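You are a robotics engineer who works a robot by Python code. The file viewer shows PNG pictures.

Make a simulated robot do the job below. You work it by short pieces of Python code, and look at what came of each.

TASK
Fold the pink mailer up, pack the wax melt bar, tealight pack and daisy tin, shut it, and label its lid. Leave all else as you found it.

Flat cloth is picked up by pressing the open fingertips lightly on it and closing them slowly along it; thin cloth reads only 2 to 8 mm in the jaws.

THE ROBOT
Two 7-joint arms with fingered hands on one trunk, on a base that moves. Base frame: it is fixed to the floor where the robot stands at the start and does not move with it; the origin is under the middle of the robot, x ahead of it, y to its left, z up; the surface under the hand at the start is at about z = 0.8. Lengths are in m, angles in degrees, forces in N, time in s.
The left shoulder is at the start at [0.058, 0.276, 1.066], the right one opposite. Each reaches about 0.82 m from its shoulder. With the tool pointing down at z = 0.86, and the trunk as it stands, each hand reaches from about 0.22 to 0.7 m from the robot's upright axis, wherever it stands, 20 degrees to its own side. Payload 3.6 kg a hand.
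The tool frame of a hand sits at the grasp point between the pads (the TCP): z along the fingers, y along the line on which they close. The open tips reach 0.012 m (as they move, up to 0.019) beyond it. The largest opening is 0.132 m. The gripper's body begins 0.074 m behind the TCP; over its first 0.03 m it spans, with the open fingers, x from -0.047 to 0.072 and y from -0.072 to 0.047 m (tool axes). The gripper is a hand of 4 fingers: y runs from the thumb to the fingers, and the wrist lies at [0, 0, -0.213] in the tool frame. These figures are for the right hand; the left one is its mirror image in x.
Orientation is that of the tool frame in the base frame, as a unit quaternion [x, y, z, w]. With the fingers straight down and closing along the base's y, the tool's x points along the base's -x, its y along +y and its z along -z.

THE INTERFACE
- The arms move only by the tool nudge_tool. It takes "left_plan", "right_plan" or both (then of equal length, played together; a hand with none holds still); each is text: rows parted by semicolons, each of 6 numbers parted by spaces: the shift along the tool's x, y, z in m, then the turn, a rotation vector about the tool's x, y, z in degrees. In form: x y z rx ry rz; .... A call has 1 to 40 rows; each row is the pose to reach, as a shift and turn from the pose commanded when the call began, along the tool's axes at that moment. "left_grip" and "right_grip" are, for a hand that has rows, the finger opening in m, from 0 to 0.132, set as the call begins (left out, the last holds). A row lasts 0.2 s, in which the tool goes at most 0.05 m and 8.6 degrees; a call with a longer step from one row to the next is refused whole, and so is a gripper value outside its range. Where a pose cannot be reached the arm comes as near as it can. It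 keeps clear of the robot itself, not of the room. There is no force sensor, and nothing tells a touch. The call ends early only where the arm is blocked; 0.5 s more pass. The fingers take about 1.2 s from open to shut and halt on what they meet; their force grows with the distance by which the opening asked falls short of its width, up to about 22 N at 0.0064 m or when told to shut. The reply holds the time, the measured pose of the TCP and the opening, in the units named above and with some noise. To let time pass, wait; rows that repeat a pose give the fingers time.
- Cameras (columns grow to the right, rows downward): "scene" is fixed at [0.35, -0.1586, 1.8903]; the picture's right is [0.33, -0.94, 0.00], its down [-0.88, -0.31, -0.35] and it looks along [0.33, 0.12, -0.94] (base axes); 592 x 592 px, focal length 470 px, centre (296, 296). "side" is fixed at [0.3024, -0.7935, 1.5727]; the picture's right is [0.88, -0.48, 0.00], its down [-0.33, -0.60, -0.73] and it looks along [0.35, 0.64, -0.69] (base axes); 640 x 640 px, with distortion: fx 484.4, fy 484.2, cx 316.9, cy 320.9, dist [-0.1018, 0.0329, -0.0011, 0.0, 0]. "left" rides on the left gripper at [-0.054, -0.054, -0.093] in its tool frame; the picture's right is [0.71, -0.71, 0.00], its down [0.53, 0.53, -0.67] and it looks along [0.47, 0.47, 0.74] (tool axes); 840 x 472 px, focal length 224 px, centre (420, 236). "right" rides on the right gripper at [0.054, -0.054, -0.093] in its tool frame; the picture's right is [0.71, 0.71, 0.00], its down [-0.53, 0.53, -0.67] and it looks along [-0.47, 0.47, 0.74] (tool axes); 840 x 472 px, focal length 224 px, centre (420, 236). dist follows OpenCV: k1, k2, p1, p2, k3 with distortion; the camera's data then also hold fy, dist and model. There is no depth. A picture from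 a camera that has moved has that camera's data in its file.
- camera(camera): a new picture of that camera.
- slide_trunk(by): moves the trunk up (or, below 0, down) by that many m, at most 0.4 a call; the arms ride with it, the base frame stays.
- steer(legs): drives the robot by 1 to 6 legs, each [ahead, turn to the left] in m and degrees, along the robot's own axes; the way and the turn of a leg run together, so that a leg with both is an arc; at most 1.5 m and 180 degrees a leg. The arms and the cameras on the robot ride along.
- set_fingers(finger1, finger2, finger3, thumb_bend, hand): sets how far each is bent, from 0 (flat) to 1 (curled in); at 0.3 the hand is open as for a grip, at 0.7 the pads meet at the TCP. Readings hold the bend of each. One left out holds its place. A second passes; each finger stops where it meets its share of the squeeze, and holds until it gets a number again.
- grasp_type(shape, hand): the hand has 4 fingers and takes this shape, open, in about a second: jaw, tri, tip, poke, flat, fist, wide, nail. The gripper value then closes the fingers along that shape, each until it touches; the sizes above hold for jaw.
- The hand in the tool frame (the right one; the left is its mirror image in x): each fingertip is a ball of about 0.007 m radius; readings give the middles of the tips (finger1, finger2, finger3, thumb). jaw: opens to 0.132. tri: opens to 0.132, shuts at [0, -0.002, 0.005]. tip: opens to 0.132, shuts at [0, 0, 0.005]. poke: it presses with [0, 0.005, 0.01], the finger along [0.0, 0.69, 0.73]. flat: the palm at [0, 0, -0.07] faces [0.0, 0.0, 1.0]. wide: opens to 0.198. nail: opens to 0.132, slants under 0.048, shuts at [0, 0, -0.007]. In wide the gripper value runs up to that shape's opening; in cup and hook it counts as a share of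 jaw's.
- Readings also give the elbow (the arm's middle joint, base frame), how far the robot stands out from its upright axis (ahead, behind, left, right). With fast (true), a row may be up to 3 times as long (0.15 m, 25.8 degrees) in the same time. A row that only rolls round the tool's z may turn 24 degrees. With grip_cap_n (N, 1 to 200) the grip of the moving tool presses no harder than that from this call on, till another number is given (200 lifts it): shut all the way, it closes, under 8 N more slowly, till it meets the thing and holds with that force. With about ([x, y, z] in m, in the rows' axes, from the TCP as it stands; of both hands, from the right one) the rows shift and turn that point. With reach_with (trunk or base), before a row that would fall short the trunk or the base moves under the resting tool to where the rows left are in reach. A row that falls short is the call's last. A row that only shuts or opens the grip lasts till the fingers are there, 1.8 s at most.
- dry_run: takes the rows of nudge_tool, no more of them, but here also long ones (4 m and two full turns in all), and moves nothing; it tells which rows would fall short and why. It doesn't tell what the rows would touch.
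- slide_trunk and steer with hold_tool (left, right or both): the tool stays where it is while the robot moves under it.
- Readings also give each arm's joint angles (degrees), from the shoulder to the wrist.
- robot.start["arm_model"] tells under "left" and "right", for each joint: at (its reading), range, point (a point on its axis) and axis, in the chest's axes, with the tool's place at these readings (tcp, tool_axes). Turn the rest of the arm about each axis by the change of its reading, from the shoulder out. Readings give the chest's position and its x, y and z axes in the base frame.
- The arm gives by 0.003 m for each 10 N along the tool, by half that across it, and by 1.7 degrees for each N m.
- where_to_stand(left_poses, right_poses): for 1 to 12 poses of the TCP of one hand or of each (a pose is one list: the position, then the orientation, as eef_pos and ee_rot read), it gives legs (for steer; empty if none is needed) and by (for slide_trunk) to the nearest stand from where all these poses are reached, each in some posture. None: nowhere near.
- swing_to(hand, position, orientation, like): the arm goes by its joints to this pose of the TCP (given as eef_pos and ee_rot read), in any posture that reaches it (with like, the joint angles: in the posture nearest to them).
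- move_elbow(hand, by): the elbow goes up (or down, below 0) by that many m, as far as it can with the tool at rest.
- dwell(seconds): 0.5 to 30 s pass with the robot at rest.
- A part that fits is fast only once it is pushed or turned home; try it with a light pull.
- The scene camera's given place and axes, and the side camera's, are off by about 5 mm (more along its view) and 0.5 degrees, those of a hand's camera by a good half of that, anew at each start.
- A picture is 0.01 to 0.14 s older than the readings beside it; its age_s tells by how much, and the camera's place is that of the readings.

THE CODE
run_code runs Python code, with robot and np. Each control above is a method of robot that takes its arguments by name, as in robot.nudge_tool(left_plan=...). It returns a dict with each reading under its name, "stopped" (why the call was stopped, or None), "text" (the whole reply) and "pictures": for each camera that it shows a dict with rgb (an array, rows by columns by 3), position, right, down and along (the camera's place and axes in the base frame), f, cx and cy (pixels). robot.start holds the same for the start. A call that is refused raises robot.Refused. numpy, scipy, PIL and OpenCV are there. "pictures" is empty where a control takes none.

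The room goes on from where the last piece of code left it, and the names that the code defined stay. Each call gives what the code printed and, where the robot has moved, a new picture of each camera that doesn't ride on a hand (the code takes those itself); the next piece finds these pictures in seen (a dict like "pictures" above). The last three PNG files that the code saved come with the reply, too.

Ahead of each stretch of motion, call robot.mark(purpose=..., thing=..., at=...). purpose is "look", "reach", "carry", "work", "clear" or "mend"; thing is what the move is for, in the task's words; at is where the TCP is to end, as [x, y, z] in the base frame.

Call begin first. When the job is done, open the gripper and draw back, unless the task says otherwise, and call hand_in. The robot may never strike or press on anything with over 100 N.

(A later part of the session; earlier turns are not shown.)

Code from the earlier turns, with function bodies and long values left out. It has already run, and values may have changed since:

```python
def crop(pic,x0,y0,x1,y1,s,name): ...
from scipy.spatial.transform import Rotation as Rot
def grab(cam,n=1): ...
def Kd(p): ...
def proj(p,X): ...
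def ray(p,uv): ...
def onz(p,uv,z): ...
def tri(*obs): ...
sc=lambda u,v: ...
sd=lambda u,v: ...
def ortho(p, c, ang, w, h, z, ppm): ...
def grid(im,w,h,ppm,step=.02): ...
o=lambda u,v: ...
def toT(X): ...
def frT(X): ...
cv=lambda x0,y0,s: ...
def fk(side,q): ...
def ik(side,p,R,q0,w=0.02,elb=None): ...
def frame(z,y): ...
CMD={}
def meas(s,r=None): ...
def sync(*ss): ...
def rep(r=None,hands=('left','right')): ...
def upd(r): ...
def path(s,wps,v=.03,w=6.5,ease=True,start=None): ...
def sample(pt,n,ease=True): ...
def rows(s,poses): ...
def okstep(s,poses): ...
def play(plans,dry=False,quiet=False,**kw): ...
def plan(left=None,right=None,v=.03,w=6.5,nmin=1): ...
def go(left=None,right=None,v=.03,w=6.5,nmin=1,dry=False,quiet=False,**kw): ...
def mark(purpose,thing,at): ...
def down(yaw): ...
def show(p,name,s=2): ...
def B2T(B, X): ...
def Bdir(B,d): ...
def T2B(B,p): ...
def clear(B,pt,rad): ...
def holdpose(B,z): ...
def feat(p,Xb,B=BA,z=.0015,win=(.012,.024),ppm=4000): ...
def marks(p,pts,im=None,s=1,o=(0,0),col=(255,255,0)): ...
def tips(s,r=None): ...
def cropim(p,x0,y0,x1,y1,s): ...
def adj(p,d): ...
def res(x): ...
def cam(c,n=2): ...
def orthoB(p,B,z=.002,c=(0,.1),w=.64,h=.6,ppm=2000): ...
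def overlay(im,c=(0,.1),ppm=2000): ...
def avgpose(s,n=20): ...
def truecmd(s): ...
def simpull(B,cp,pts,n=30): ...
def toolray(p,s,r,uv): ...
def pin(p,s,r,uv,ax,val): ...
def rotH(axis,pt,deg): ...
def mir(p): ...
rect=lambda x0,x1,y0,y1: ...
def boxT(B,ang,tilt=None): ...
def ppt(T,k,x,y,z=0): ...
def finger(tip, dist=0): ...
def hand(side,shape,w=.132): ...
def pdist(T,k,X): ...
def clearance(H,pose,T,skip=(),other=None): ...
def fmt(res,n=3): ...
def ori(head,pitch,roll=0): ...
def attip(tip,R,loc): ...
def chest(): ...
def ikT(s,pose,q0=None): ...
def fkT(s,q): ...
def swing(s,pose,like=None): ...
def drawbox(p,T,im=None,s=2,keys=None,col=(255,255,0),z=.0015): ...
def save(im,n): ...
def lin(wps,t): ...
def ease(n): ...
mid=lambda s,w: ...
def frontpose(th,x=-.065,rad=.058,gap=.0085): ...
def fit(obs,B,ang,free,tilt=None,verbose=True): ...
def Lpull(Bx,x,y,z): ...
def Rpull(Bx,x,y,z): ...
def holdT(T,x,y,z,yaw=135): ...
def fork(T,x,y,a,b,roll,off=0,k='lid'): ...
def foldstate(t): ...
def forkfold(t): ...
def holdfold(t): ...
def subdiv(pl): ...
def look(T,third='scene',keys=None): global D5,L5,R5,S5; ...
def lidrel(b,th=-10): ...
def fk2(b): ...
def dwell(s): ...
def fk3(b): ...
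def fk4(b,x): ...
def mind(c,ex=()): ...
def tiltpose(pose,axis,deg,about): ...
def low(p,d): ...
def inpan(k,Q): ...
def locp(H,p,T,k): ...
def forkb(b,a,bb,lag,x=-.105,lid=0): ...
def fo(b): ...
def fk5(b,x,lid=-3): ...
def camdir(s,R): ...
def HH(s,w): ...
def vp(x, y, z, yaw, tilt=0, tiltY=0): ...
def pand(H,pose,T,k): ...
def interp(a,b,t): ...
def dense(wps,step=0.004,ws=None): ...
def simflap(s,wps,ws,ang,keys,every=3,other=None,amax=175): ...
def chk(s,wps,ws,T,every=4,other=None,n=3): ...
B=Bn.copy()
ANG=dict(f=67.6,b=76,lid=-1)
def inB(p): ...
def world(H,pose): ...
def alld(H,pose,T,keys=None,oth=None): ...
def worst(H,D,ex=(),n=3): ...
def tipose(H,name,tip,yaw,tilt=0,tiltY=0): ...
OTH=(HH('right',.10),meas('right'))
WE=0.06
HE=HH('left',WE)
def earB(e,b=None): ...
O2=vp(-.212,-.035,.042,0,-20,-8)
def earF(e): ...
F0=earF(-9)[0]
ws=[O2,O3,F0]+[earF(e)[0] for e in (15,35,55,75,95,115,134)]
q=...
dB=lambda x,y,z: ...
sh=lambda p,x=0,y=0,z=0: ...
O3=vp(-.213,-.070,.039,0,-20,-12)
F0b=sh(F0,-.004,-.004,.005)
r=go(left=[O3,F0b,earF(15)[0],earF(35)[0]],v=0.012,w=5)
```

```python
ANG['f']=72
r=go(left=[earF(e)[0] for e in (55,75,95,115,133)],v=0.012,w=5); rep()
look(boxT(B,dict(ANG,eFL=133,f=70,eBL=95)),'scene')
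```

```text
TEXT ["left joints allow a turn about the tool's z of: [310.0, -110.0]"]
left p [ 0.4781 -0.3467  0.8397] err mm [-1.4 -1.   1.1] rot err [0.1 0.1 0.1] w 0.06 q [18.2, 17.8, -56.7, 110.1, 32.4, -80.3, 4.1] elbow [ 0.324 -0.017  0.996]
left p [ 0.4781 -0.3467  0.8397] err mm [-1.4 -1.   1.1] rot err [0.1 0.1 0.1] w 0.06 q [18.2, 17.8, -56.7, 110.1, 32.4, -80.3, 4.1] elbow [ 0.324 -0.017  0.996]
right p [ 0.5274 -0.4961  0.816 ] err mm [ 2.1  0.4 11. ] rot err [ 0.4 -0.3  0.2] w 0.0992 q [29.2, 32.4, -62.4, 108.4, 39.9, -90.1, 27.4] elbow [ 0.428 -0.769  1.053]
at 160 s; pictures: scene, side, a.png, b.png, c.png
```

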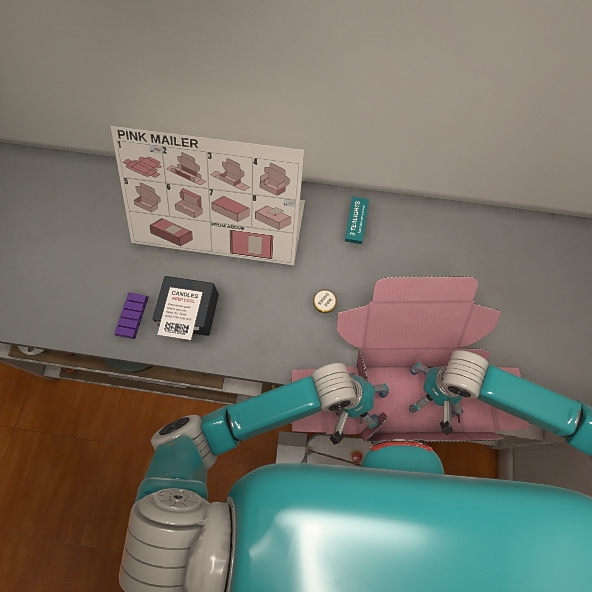

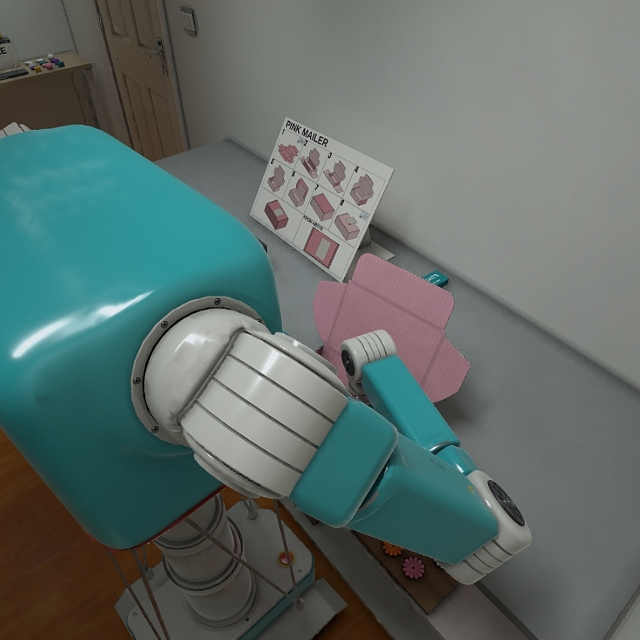

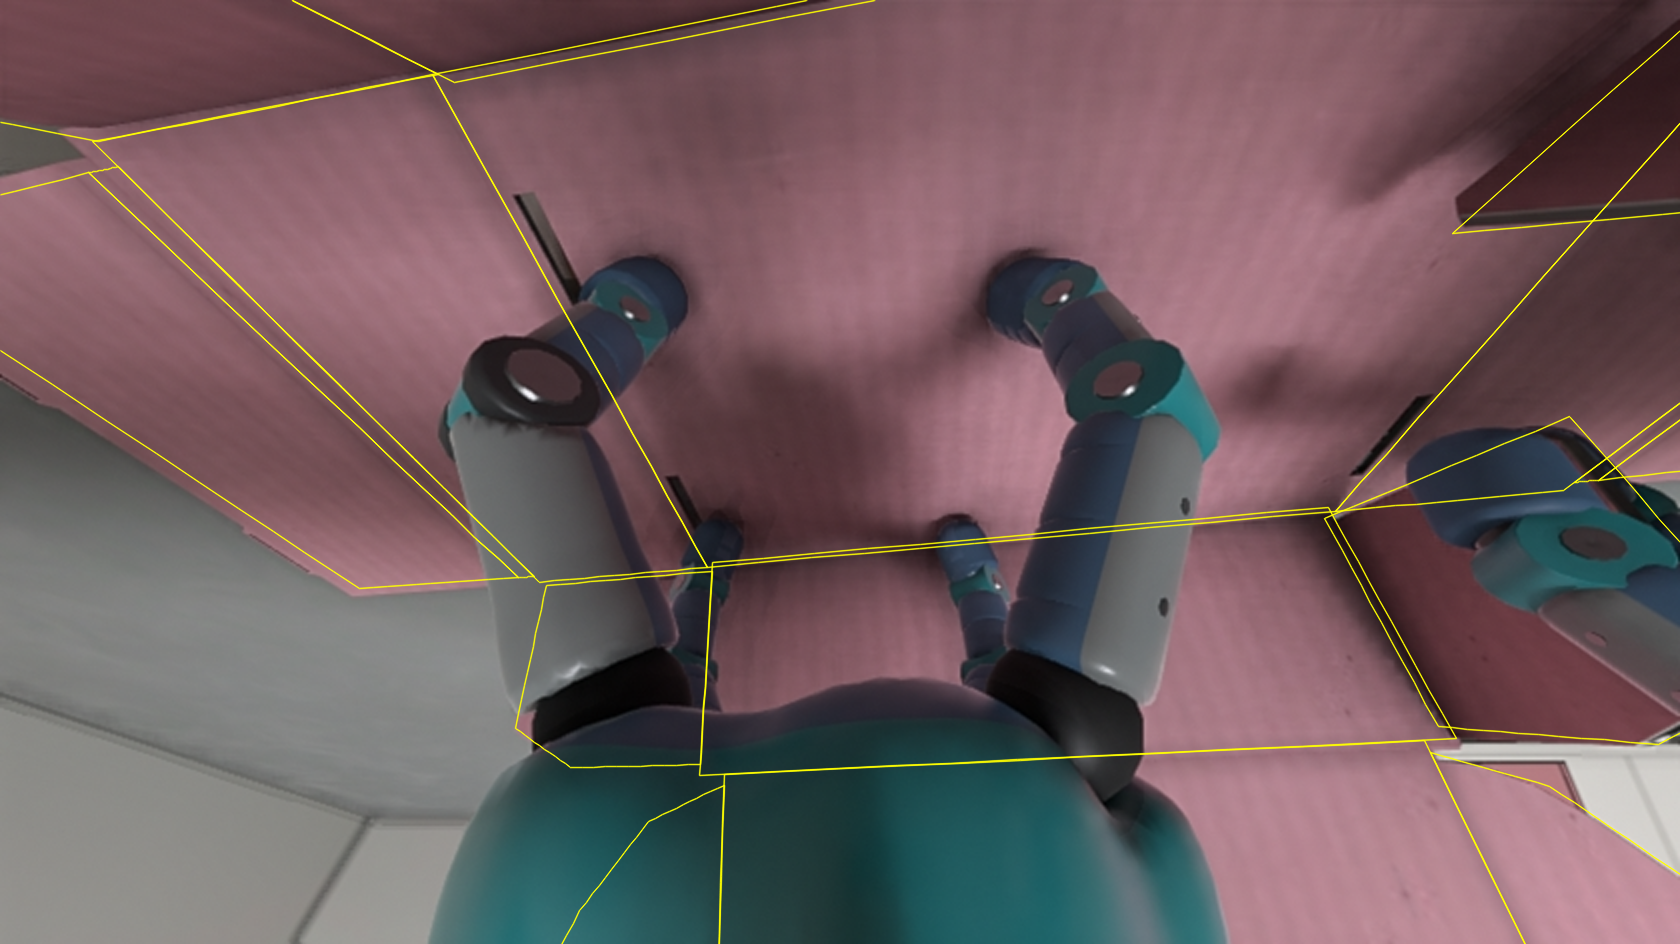

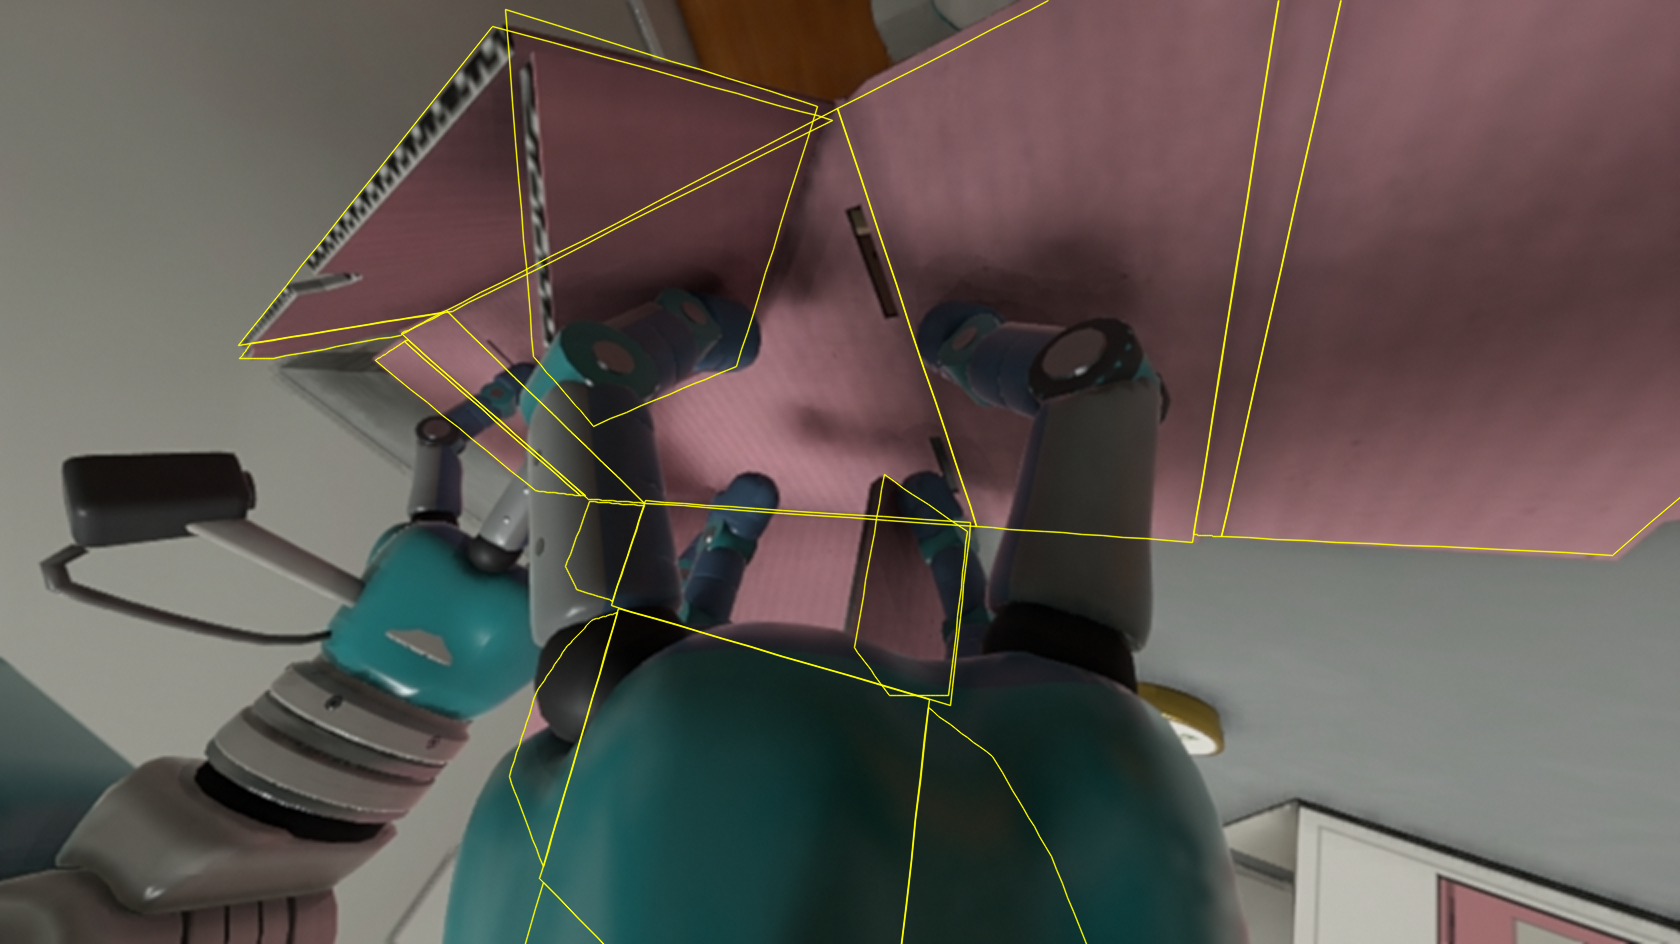

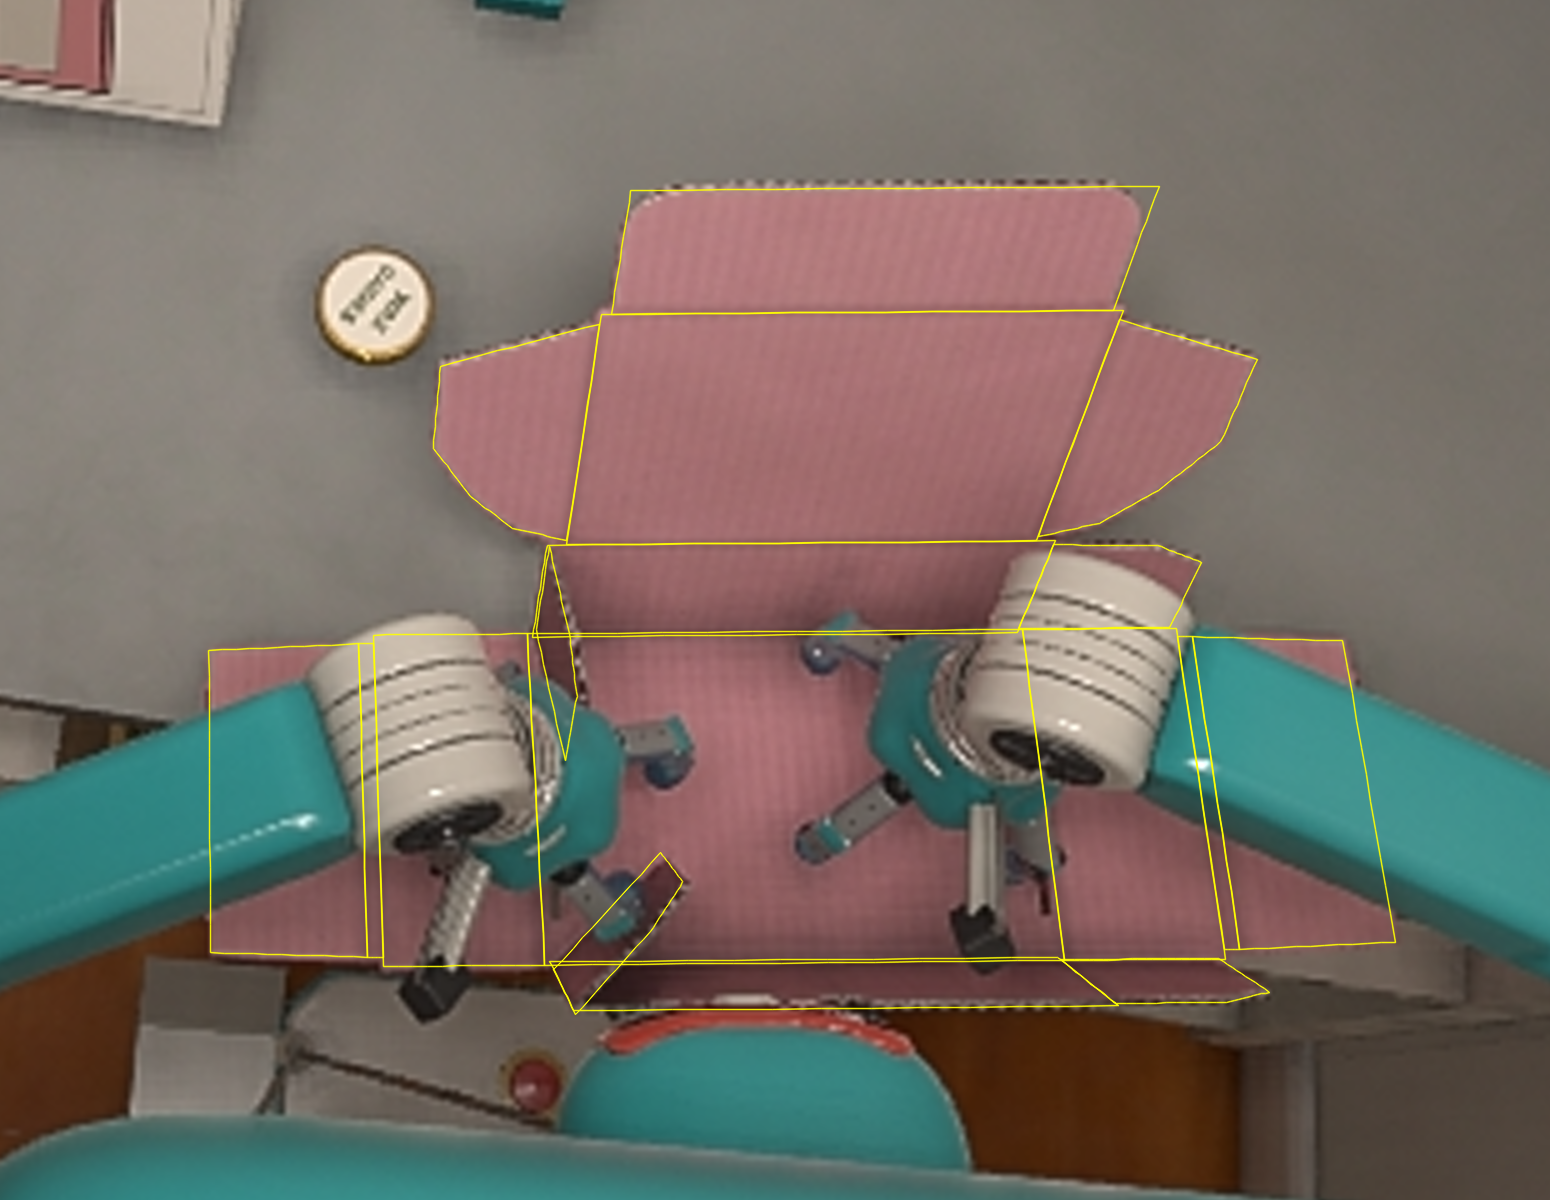

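```python
dwell(3)
ANG.update(f=72,eFL=78,eBL=80)
WS=0.07; HS={'left':HH('left',WS),'right':HH('right',WS)}
def sideT(s,o,g,**kw):
    c='L' if s=='left' else 'R'
    return boxT(B,dict(ANG,**{'o'+c:o,'s'+c:g*.52,'i'+c:g*.48},**kw))
def sideR(s,pitch,head=0):
    sg=-1 if s=='left' else 1
    R=vp(0,0,0,45 if s=='left' else 135,sg*(90-pitch))[1]
    return Rot.from_euler('z',-sg*head*-1,degrees=True).as_matrix()@R
def sidepose(s,o,g,pitch,yc,l=.036,head=0,gap=0,w=None,**kw):
    c='L' if s=='left' else 'R'; sg=-1 if s=='left' else 1; H=HS[s] if w is None else HH(s,w)
    T=sideT(s,o,g,**kw); R=sideR(s,pitch,head)
    ti=[i for i,n in enumerate(H[0]) if n.endswith('tip')]
    R0=sideR(s,90); xs=[(boxT(B,{})['base'][:3,:3].T@R0@H[1][i])[0]*-sg for i in ti]
    inn=[i for i,x in zip(ti,xs) if x>0]
    loc=H[1][inn].mean(0)
    tip=ppt(T,'i'+c,sg*(.193245+l),yc,-.0085); n=T['i'+c][:3,2]
    p=(tip-R@loc,R)
    for it in range(40):
        Q=locp(H,p,T,'i'+c); m=inpan('i'+c,Q)&np.isin([x[:2] for x in H[0]],[H[0][i][:2] for i in inn])
        if not m.any(): break
        e=(Q[m,2]+H[2][m]).max()+0.0015
        if abs(e)<2e-4: break
        p=(p[0]-n*e*0.8,R)
    return (p[0]-n*gap,R),T,[str(H[0][i]) for i in inn]
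Tt=sideT('left',90,180); print([inB(ppt(Tt,k,x,0)).round(4) for k,x in (('oL',-.186308),('sL',-.193245),('iL',-.262615))])
PATH=[(0,0,5,-.028),(10,7,10,-.028),(22,17,18,-.028),(45,36,36,-.015),(70,52,60,0),(90,62,80,0),(91,90,90,0),(91,115,90,0),(91,138,90,0)]
q=None
for o,g,ph,yc in PATH:
    kw={} if g<60 else dict(eFL=92,eBL=92,f=np.interp(g,[60,90],[72,88]),b=np.interp(g,[60,90],[67,88]))
    p,Ts,inn=sidepose('left',o,g,ph,yc,**kw)
    D=alld(HS['left'],p,Ts,oth=OTH); q,e,el=ikT('left',p,q)
    print(o,g,ph,inB(p[0]).round(3),worst(HS['left'],D,n=4),q.round(0),round(e,3))
print(inn)
```

```text
[array([-0.115 ,  0.    ,  0.0729]), array([-0.108 ,  0.    ,  0.0724]), array([-0.108,  0.   ,  0.003])]
0 0 5 [-0.237 -0.028 -0.048] [(-1, 'f2m', 'iL'), (11, 'f2p', 'table'), (33, 'f1tip', 'sL'), (39, 'f1tip', 'oL')] [ -6.   7.  -1.  58.  95. -88. -83.] 0.033
10 7 10 [-0.24  -0.028 -0.015] [(1, 'f1m', 'iL'), (14, 'f3p', 'table'), (30, 'f2tip', 'sL'), (37, 'f1tip', 'oL')] [-12.   9.  -2.  76.  91. -85. -70.] 0.006
22 17 18 [-0.235 -0.028  0.02 ] [(1, 'f1tip', 'iL'), (14, 'f3p', 'table'), (29, 'f1tip', 'sL'), (36, 'f1tip', 'oL')] [-17.  10.  -4.  94.  82. -82. -56.] 0.006
45 36 36 [-0.205 -0.015  0.071] [(1, 'f1tip', 'iL'), (29, 'f1tip', 'sL'), (36, 'f1tip', 'oL'), (38, 'f3tip', 'table')] [-16.   7. -10. 117.  57. -86. -30.] 0.009
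70 52 60 [-0.156  0.     0.101] [(1, 'f1tip', 'iL'), (25, 'f2tip', 'eBL'), (27, 'f1tip', 'eFL'), (29, 'f2tip', 'sL')] [  -4.    0.  -25.  123.   25. -103.   -7.] 0.009
90 62 80 [-0.114 -0.     0.104] [(1, 'f2tip', 'iL'), (26, 'f3tip', 'oL'), (26, 'f3tip', 'sL'), (28, 'f3tip', 'eBL')] [  14.   -0.  -43.  113.   17. -114.   16.] 0.018
91 90 90 [-0.102  0.     0.092] [(1, 'f1tip', 'iL'), (14, 'f3tip', 'oL'), (14, 'f3tip', 'sL'), (18, 'f3tip', 'eBL')] [  28.    3.  -55.  105.   27. -114.   32.] 0.013
91 115 90 [-0.101  0.     0.074] [(1, 'f1tip', 'iL'), (8, 'f3d', 'sL'), (8, 'f3tip', 'oL'), (11, 'f3tip', 'eBL')] [  27.    4.  -56.  102.   26. -111.   31.] 0.0
91 138 90 [-0.106  0.     0.059] [(1, 'f1tip', 'iL'), (12, 'f3m', 'oL'), (12, 'f3m', 'sL'), (15, 'f3m', 'eBL')] [  26.    5.  -57.  101.   26. -108.   31.] 0.0
['f1tip', 'f2tip']
at 163 s; pictures: scene, side
```

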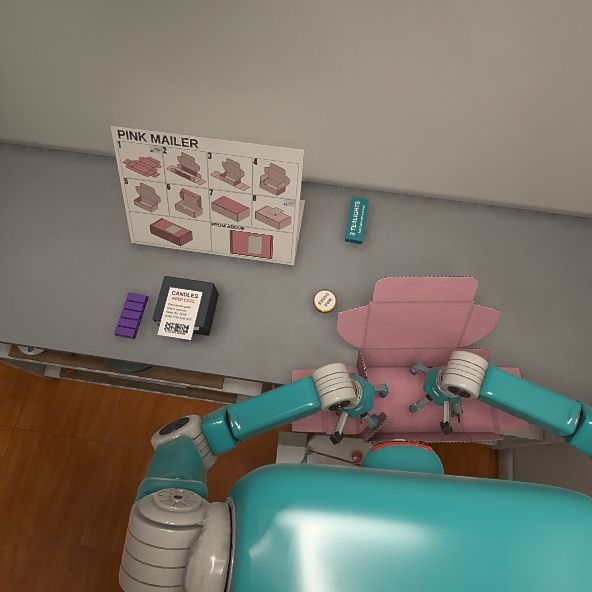

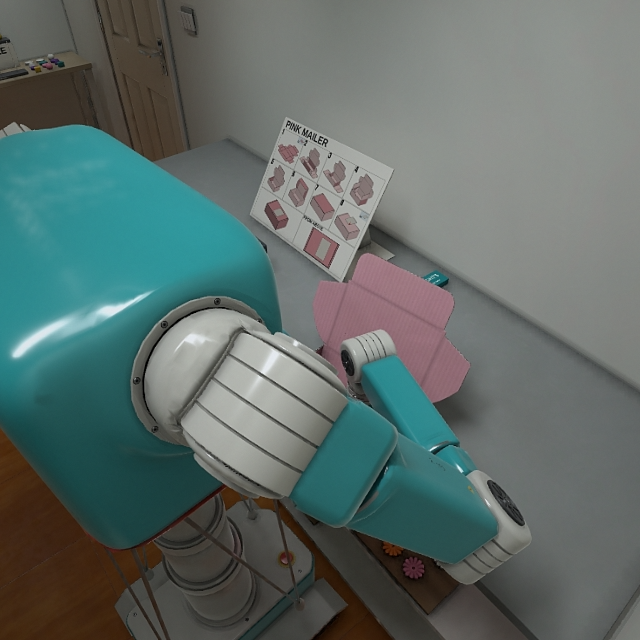

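```python
def bp(x,y,z): return (boxT(B,{})['base']@np.array([x,y,z,1]))[:3]
def chk2(s,wps,ws,T,every=5,oth=None,n=3,ex=()):
    for i,(t,p,w) in enumerate(dense(wps,0.005,ws)):
        if i%every==0 or abs(t-round(t))<1e-9:
            H=HH(s,round(w/0.002)*0.002)
            print('%.2f'%t,inB(p[0]).round(3),worst(H,alld(H,p,T,oth=oth),ex,n))
T=boxT(B,ANG)
W1=vp(-.185,-.008,.05,12,-26)
W2=(bp(-.255,-.030,.058),sideR('left',45)); W2=(W2[0],interp(W1,W2,.75)[1])
W3=(bp(-.298,-.036,.012),sideR('left',24))
W4=(bp(-.292,-.033,-.05),sideR('left',9))
W5=sidepose('left',0,0,6,-.030,gap=.006)[0]
wl=[earF(105)[0],earF(76)[0],W1,W2,W3,W4,W5]
chk2('left',wl[1:],[WS]*6,T)
pl=plan(left=wl,v=0.03,w=7); print(len(pl['left']))
print(min((worst(HS['left'],alld(HS['left'],p,T),n=1)[0],i) for i,p in enumerate(pl['left']) if i>8))
play(pl,dry=True)
```

```text
0.10 [-0.141 -0.004  0.045] [(7, 'f1tip', 'eFL'), (13, 'f3tip', 'eBL'), (15, 'thtip', 'oL')]
0.60 [-0.166 -0.006  0.048] [(12, 'f2tip', 'eFL'), (14, 'f2tip', 'eBL'), (16, 'thtip', 'iL')]
1.00 [-0.185 -0.008  0.05 ] [(17, 'thtip', 'iL'), (20, 'f2tip', 'eFL'), (23, 'f2tip', 'eBL')]
1.07 [-0.19  -0.009  0.051] [(18, 'thtip', 'iL'), (24, 'f2tip', 'eFL'), (27, 'f2tip', 'eBL')]
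1.40 [-0.213 -0.017  0.053] [(19, 'thtip', 'iL'), (33, 'f3tip', 'table'), (40, 'f3tip', 'sL')]
1.73 [-0.236 -0.024  0.056] [(21, 'thtip', 'iL'), (35, 'f3tip', 'table'), (59, 'f3tip', 'sL')]
2.00 [-0.255 -0.03   0.058] [(26, 'thtip', 'iL'), (40, 'f3tip', 'table'), (71, 'f1tip', 'sL')]
2.08 [-0.258 -0.03   0.054] [(24, 'thtip', 'iL'), (38, 'f3tip', 'table'), (71, 'f1tip', 'sL')]
2.46 [-0.275 -0.033  0.037] [(18, 'f3tip', 'iL'), (31, 'f3tip', 'table'), (73, 'f2tip', 'sL')]
2.85 [-0.291 -0.035  0.019] [(29, 'f3p', 'table'), (31, 'f3tip', 'iL'), (81, 'f2tip', 'sL')]
3.00 [-0.298 -0.036  0.012] [(32, 'f1tip', 'iL'), (32, 'f3p', 'table'), (87, 'f1tip', 'sL')]
3.23 [-0.297 -0.035 -0.002] [(21, 'f1tip', 'iL'), (31, 'f3p', 'table'), (83, 'f1tip', 'sL')]
3.62 [-0.294 -0.034 -0.026] [(11, 'f2tip', 'iL'), (29, 'f3p', 'table'), (80, 'f2tip', 'sL')]
4.00 [-0.292 -0.033 -0.05 ] [(22, 'f1tip', 'iL'), (25, 'f2p', 'table'), (84, 'f1tip', 'sL')]
4.45 [-0.267 -0.032 -0.052] [(15, 'f1d', 'iL'), (20, 'f2p', 'table'), (61, 'f2tip', 'sL')]
4.91 [-0.242 -0.03  -0.054] [(6, 'f2m', 'iL'), (14, 'f2p', 'table'), (40, 'f1tip', 'sL')]
5.00 [-0.237 -0.03  -0.054] [(4, 'f2p', 'iL'), (13, 'f2p', 'table'), (36, 'f1tip', 'sL')]
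17
((4, 'f2p', 'iL'), 16)
dry: every row is in reach
left fingertips at the last pose, as now bent (base frame): [[0.447, -0.148, 0.771], [0.496, -0.13, 0.771], [0.495, -0.126, 0.719], [0.445, -0.143, 0.719]]
at 163 s; pictures: scene, side
```

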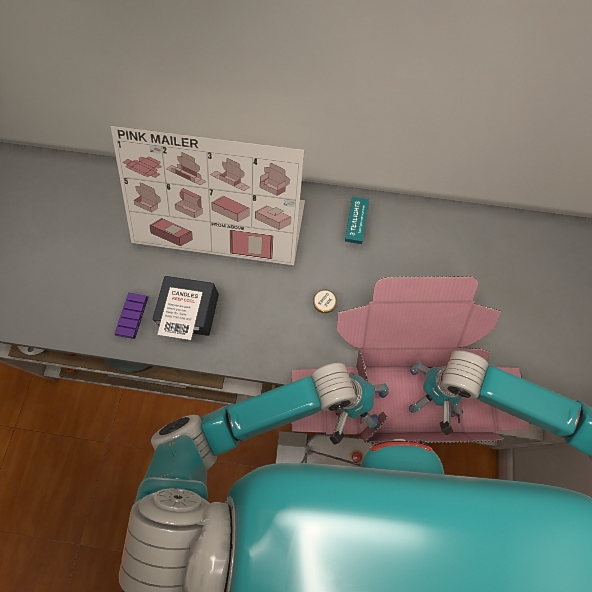

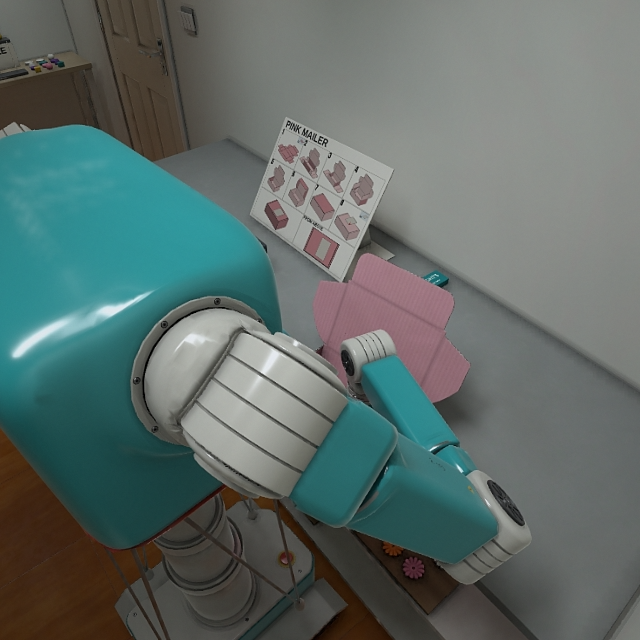

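```python
W3=(bp(-.305,-.037,.012),sideR('left',24))
W4=(bp(-.298,-.034,-.053),sideR('left',9))
W5=sidepose('left',0,0,6,-.031,gap=.008)[0]
mark('reach','left side wall of the pink mailer',W5[0])
r=go(left=[earF(105)[0],earF(76)[0],W1,W2,W3,W4,W5],v=0.025,w=7,left_grip=WS); rep()
look(T,'scene')
```

```text
TEXT ["left joints allow a turn about the tool's z of: [80.0, -270.0]"]
left p [ 0.4352 -0.2142  0.7439] err mm [-1.8  0.7  0.2] rot err [ 0.3 -0.2 -0. ] w 0.0699 q [-3.0, 21.3, -28.5, 57.8, 122.0, -72.0, -88.4] elbow [0.209 0.016 0.984]
left p [ 0.4352 -0.2142  0.7439] err mm [-1.8  0.7  0.2] rot err [ 0.3 -0.2 -0. ] w 0.0699 q [-3.0, 21.3, -28.5, 57.8, 122.0, -72.0, -88.4] elbow [0.209 0.016 0.984]
right p [ 0.5274 -0.4959  0.816 ] err mm [ 2.   0.7 11. ] rot err [ 0.3 -0.2  0.2] w 0.0995 q [29.2, 32.3, -62.4, 108.3, 40.0, -90.1, 27.3] elbow [ 0.427 -0.77   1.05 ]
at 167 s; pictures: scene, side, a.png, b.png, c.png
```

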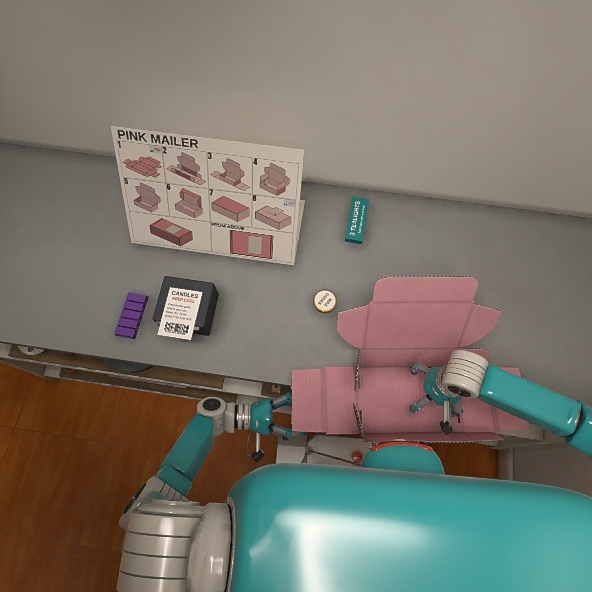

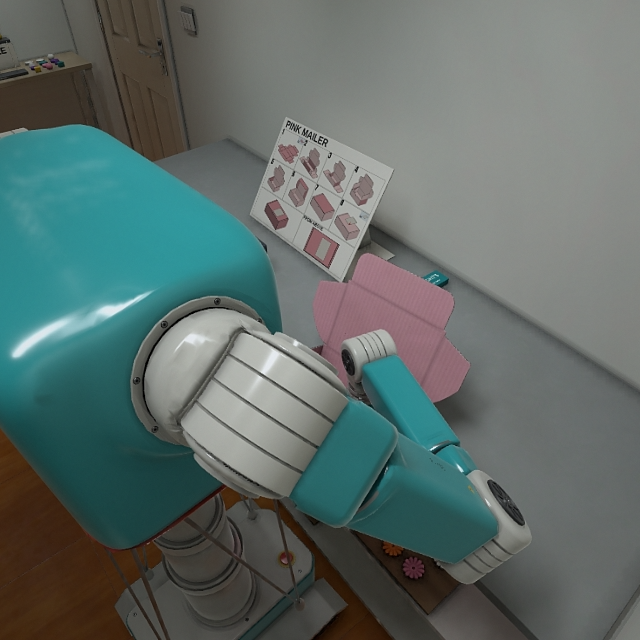

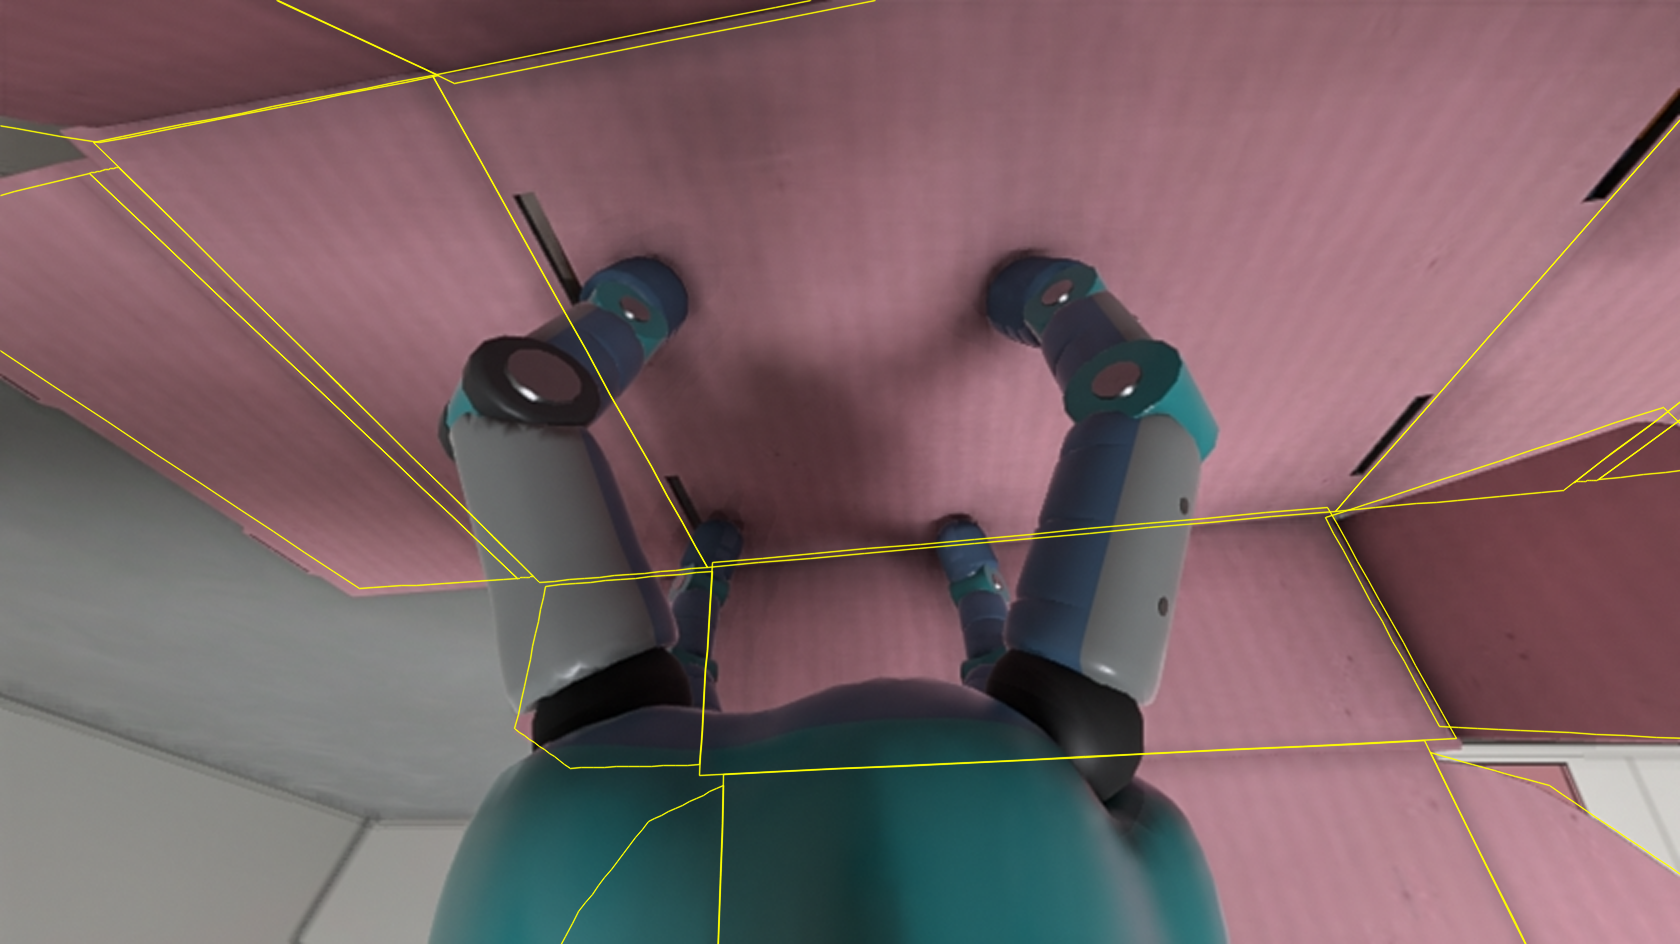

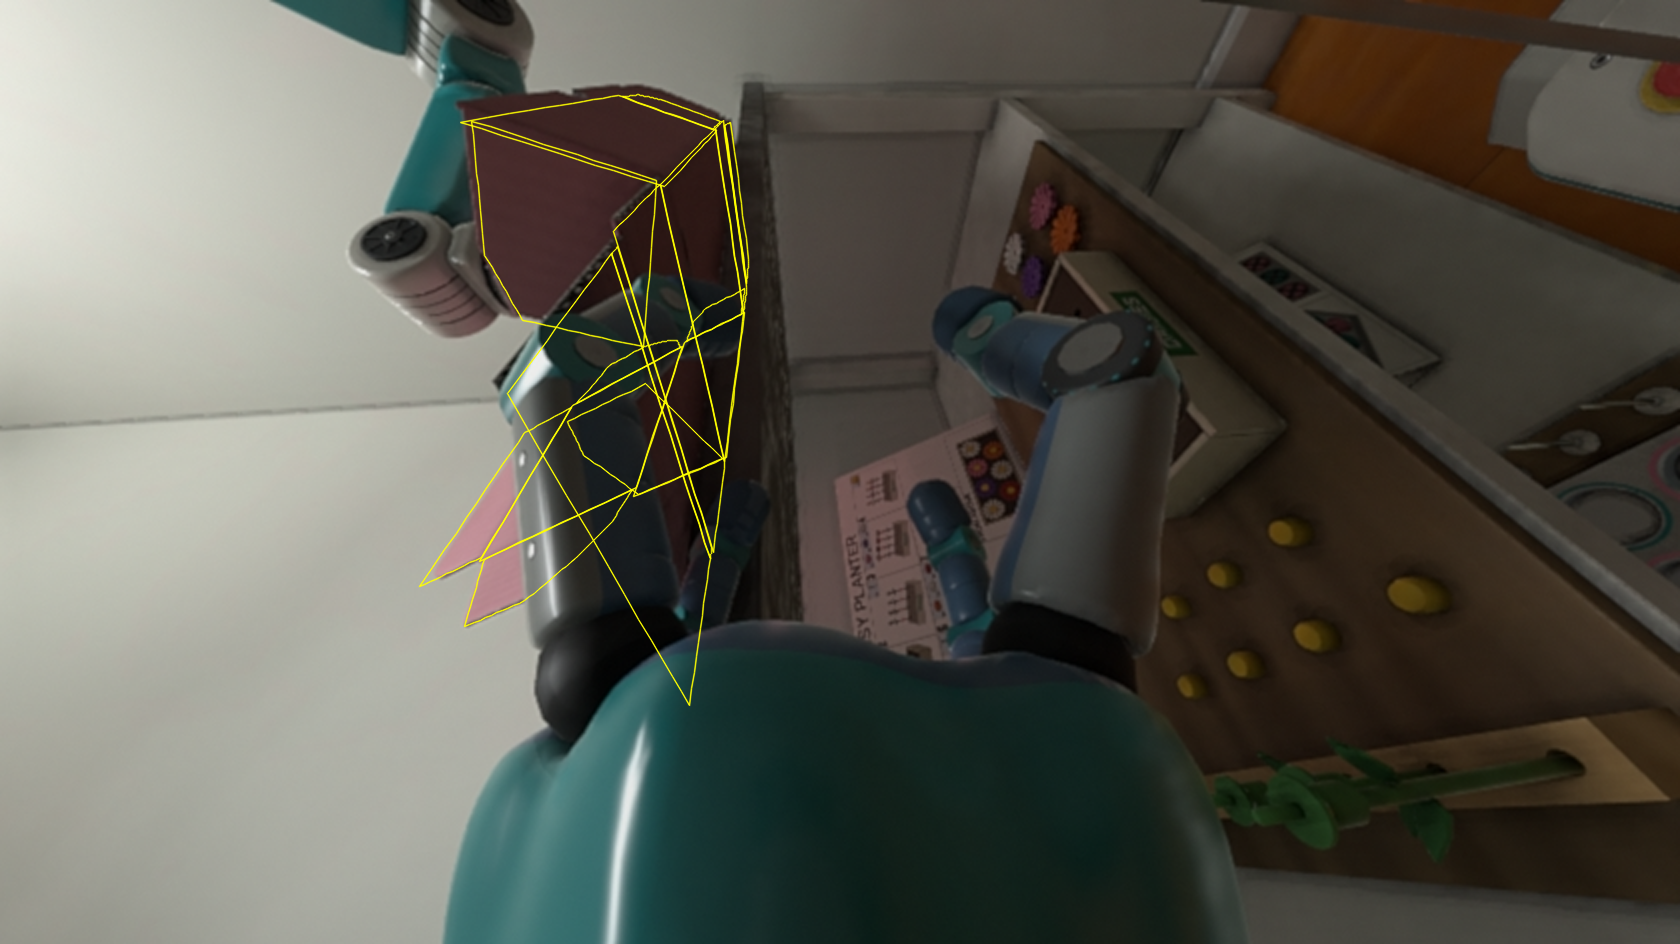

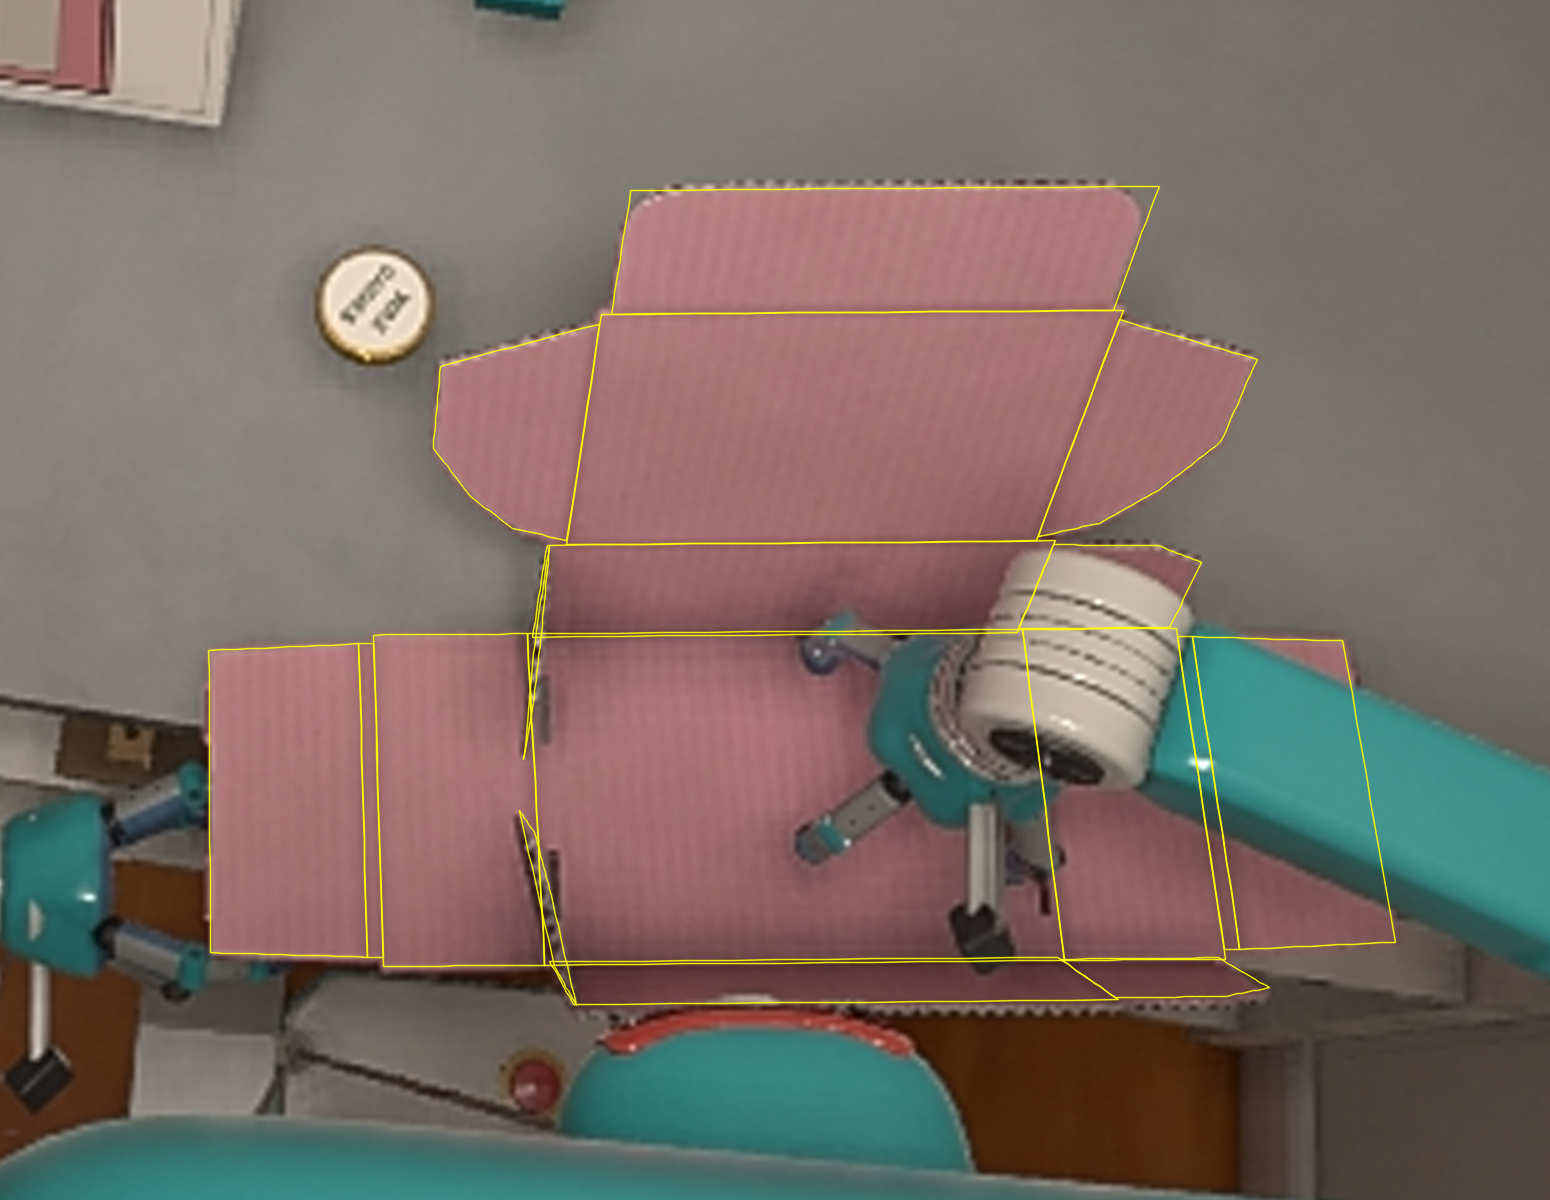

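```python
ANG.update(f=68.5,eFL=77)
mark('work','left side wall of the pink mailer',sidepose('left',91,138,90,0)[0][0])
wl=[sidepose('left',*a)[0] for a in [(3,2,7,-.029),(12,9,11,-.027),(26,20,20,-.022),(45,36,36,-.010)]]
r=go(left=wl,v=0.018,w=6); rep()
look(sideT('left',45,36),'scene')
```

```text
TEXT ["left joints allow a turn about the tool's z of: [350.0, -210.0]"]
left p [ 0.4602 -0.2434  0.8712] err mm [-2.5 -0.4  0.1] rot err [ 0.3 -0.1 -0.1] w 0.0696 q [2.6, 45.7, -44.7, 118.0, 72.6, -43.6, -7.8] elbow [0.23  0.125 1.049]
left p [ 0.4602 -0.2434  0.8712] err mm [-2.5 -0.4  0.1] rot err [ 0.3 -0.1 -0.1] w 0.0696 q [2.6, 45.7, -44.7, 118.0, 72.6, -43.6, -7.8] elbow [0.23  0.125 1.049]
right p [ 0.5273 -0.4958  0.8163] err mm [ 1.9  0.8 11.3] rot err [ 0.3 -0.4  0.2] w 0.1 q [29.2, 32.3, -62.4, 108.7, 39.8, -90.4, 27.6] elbow [ 0.425 -0.77   1.048]
at 169 s; pictures: scene, side, a.png, b.png, c.png
```

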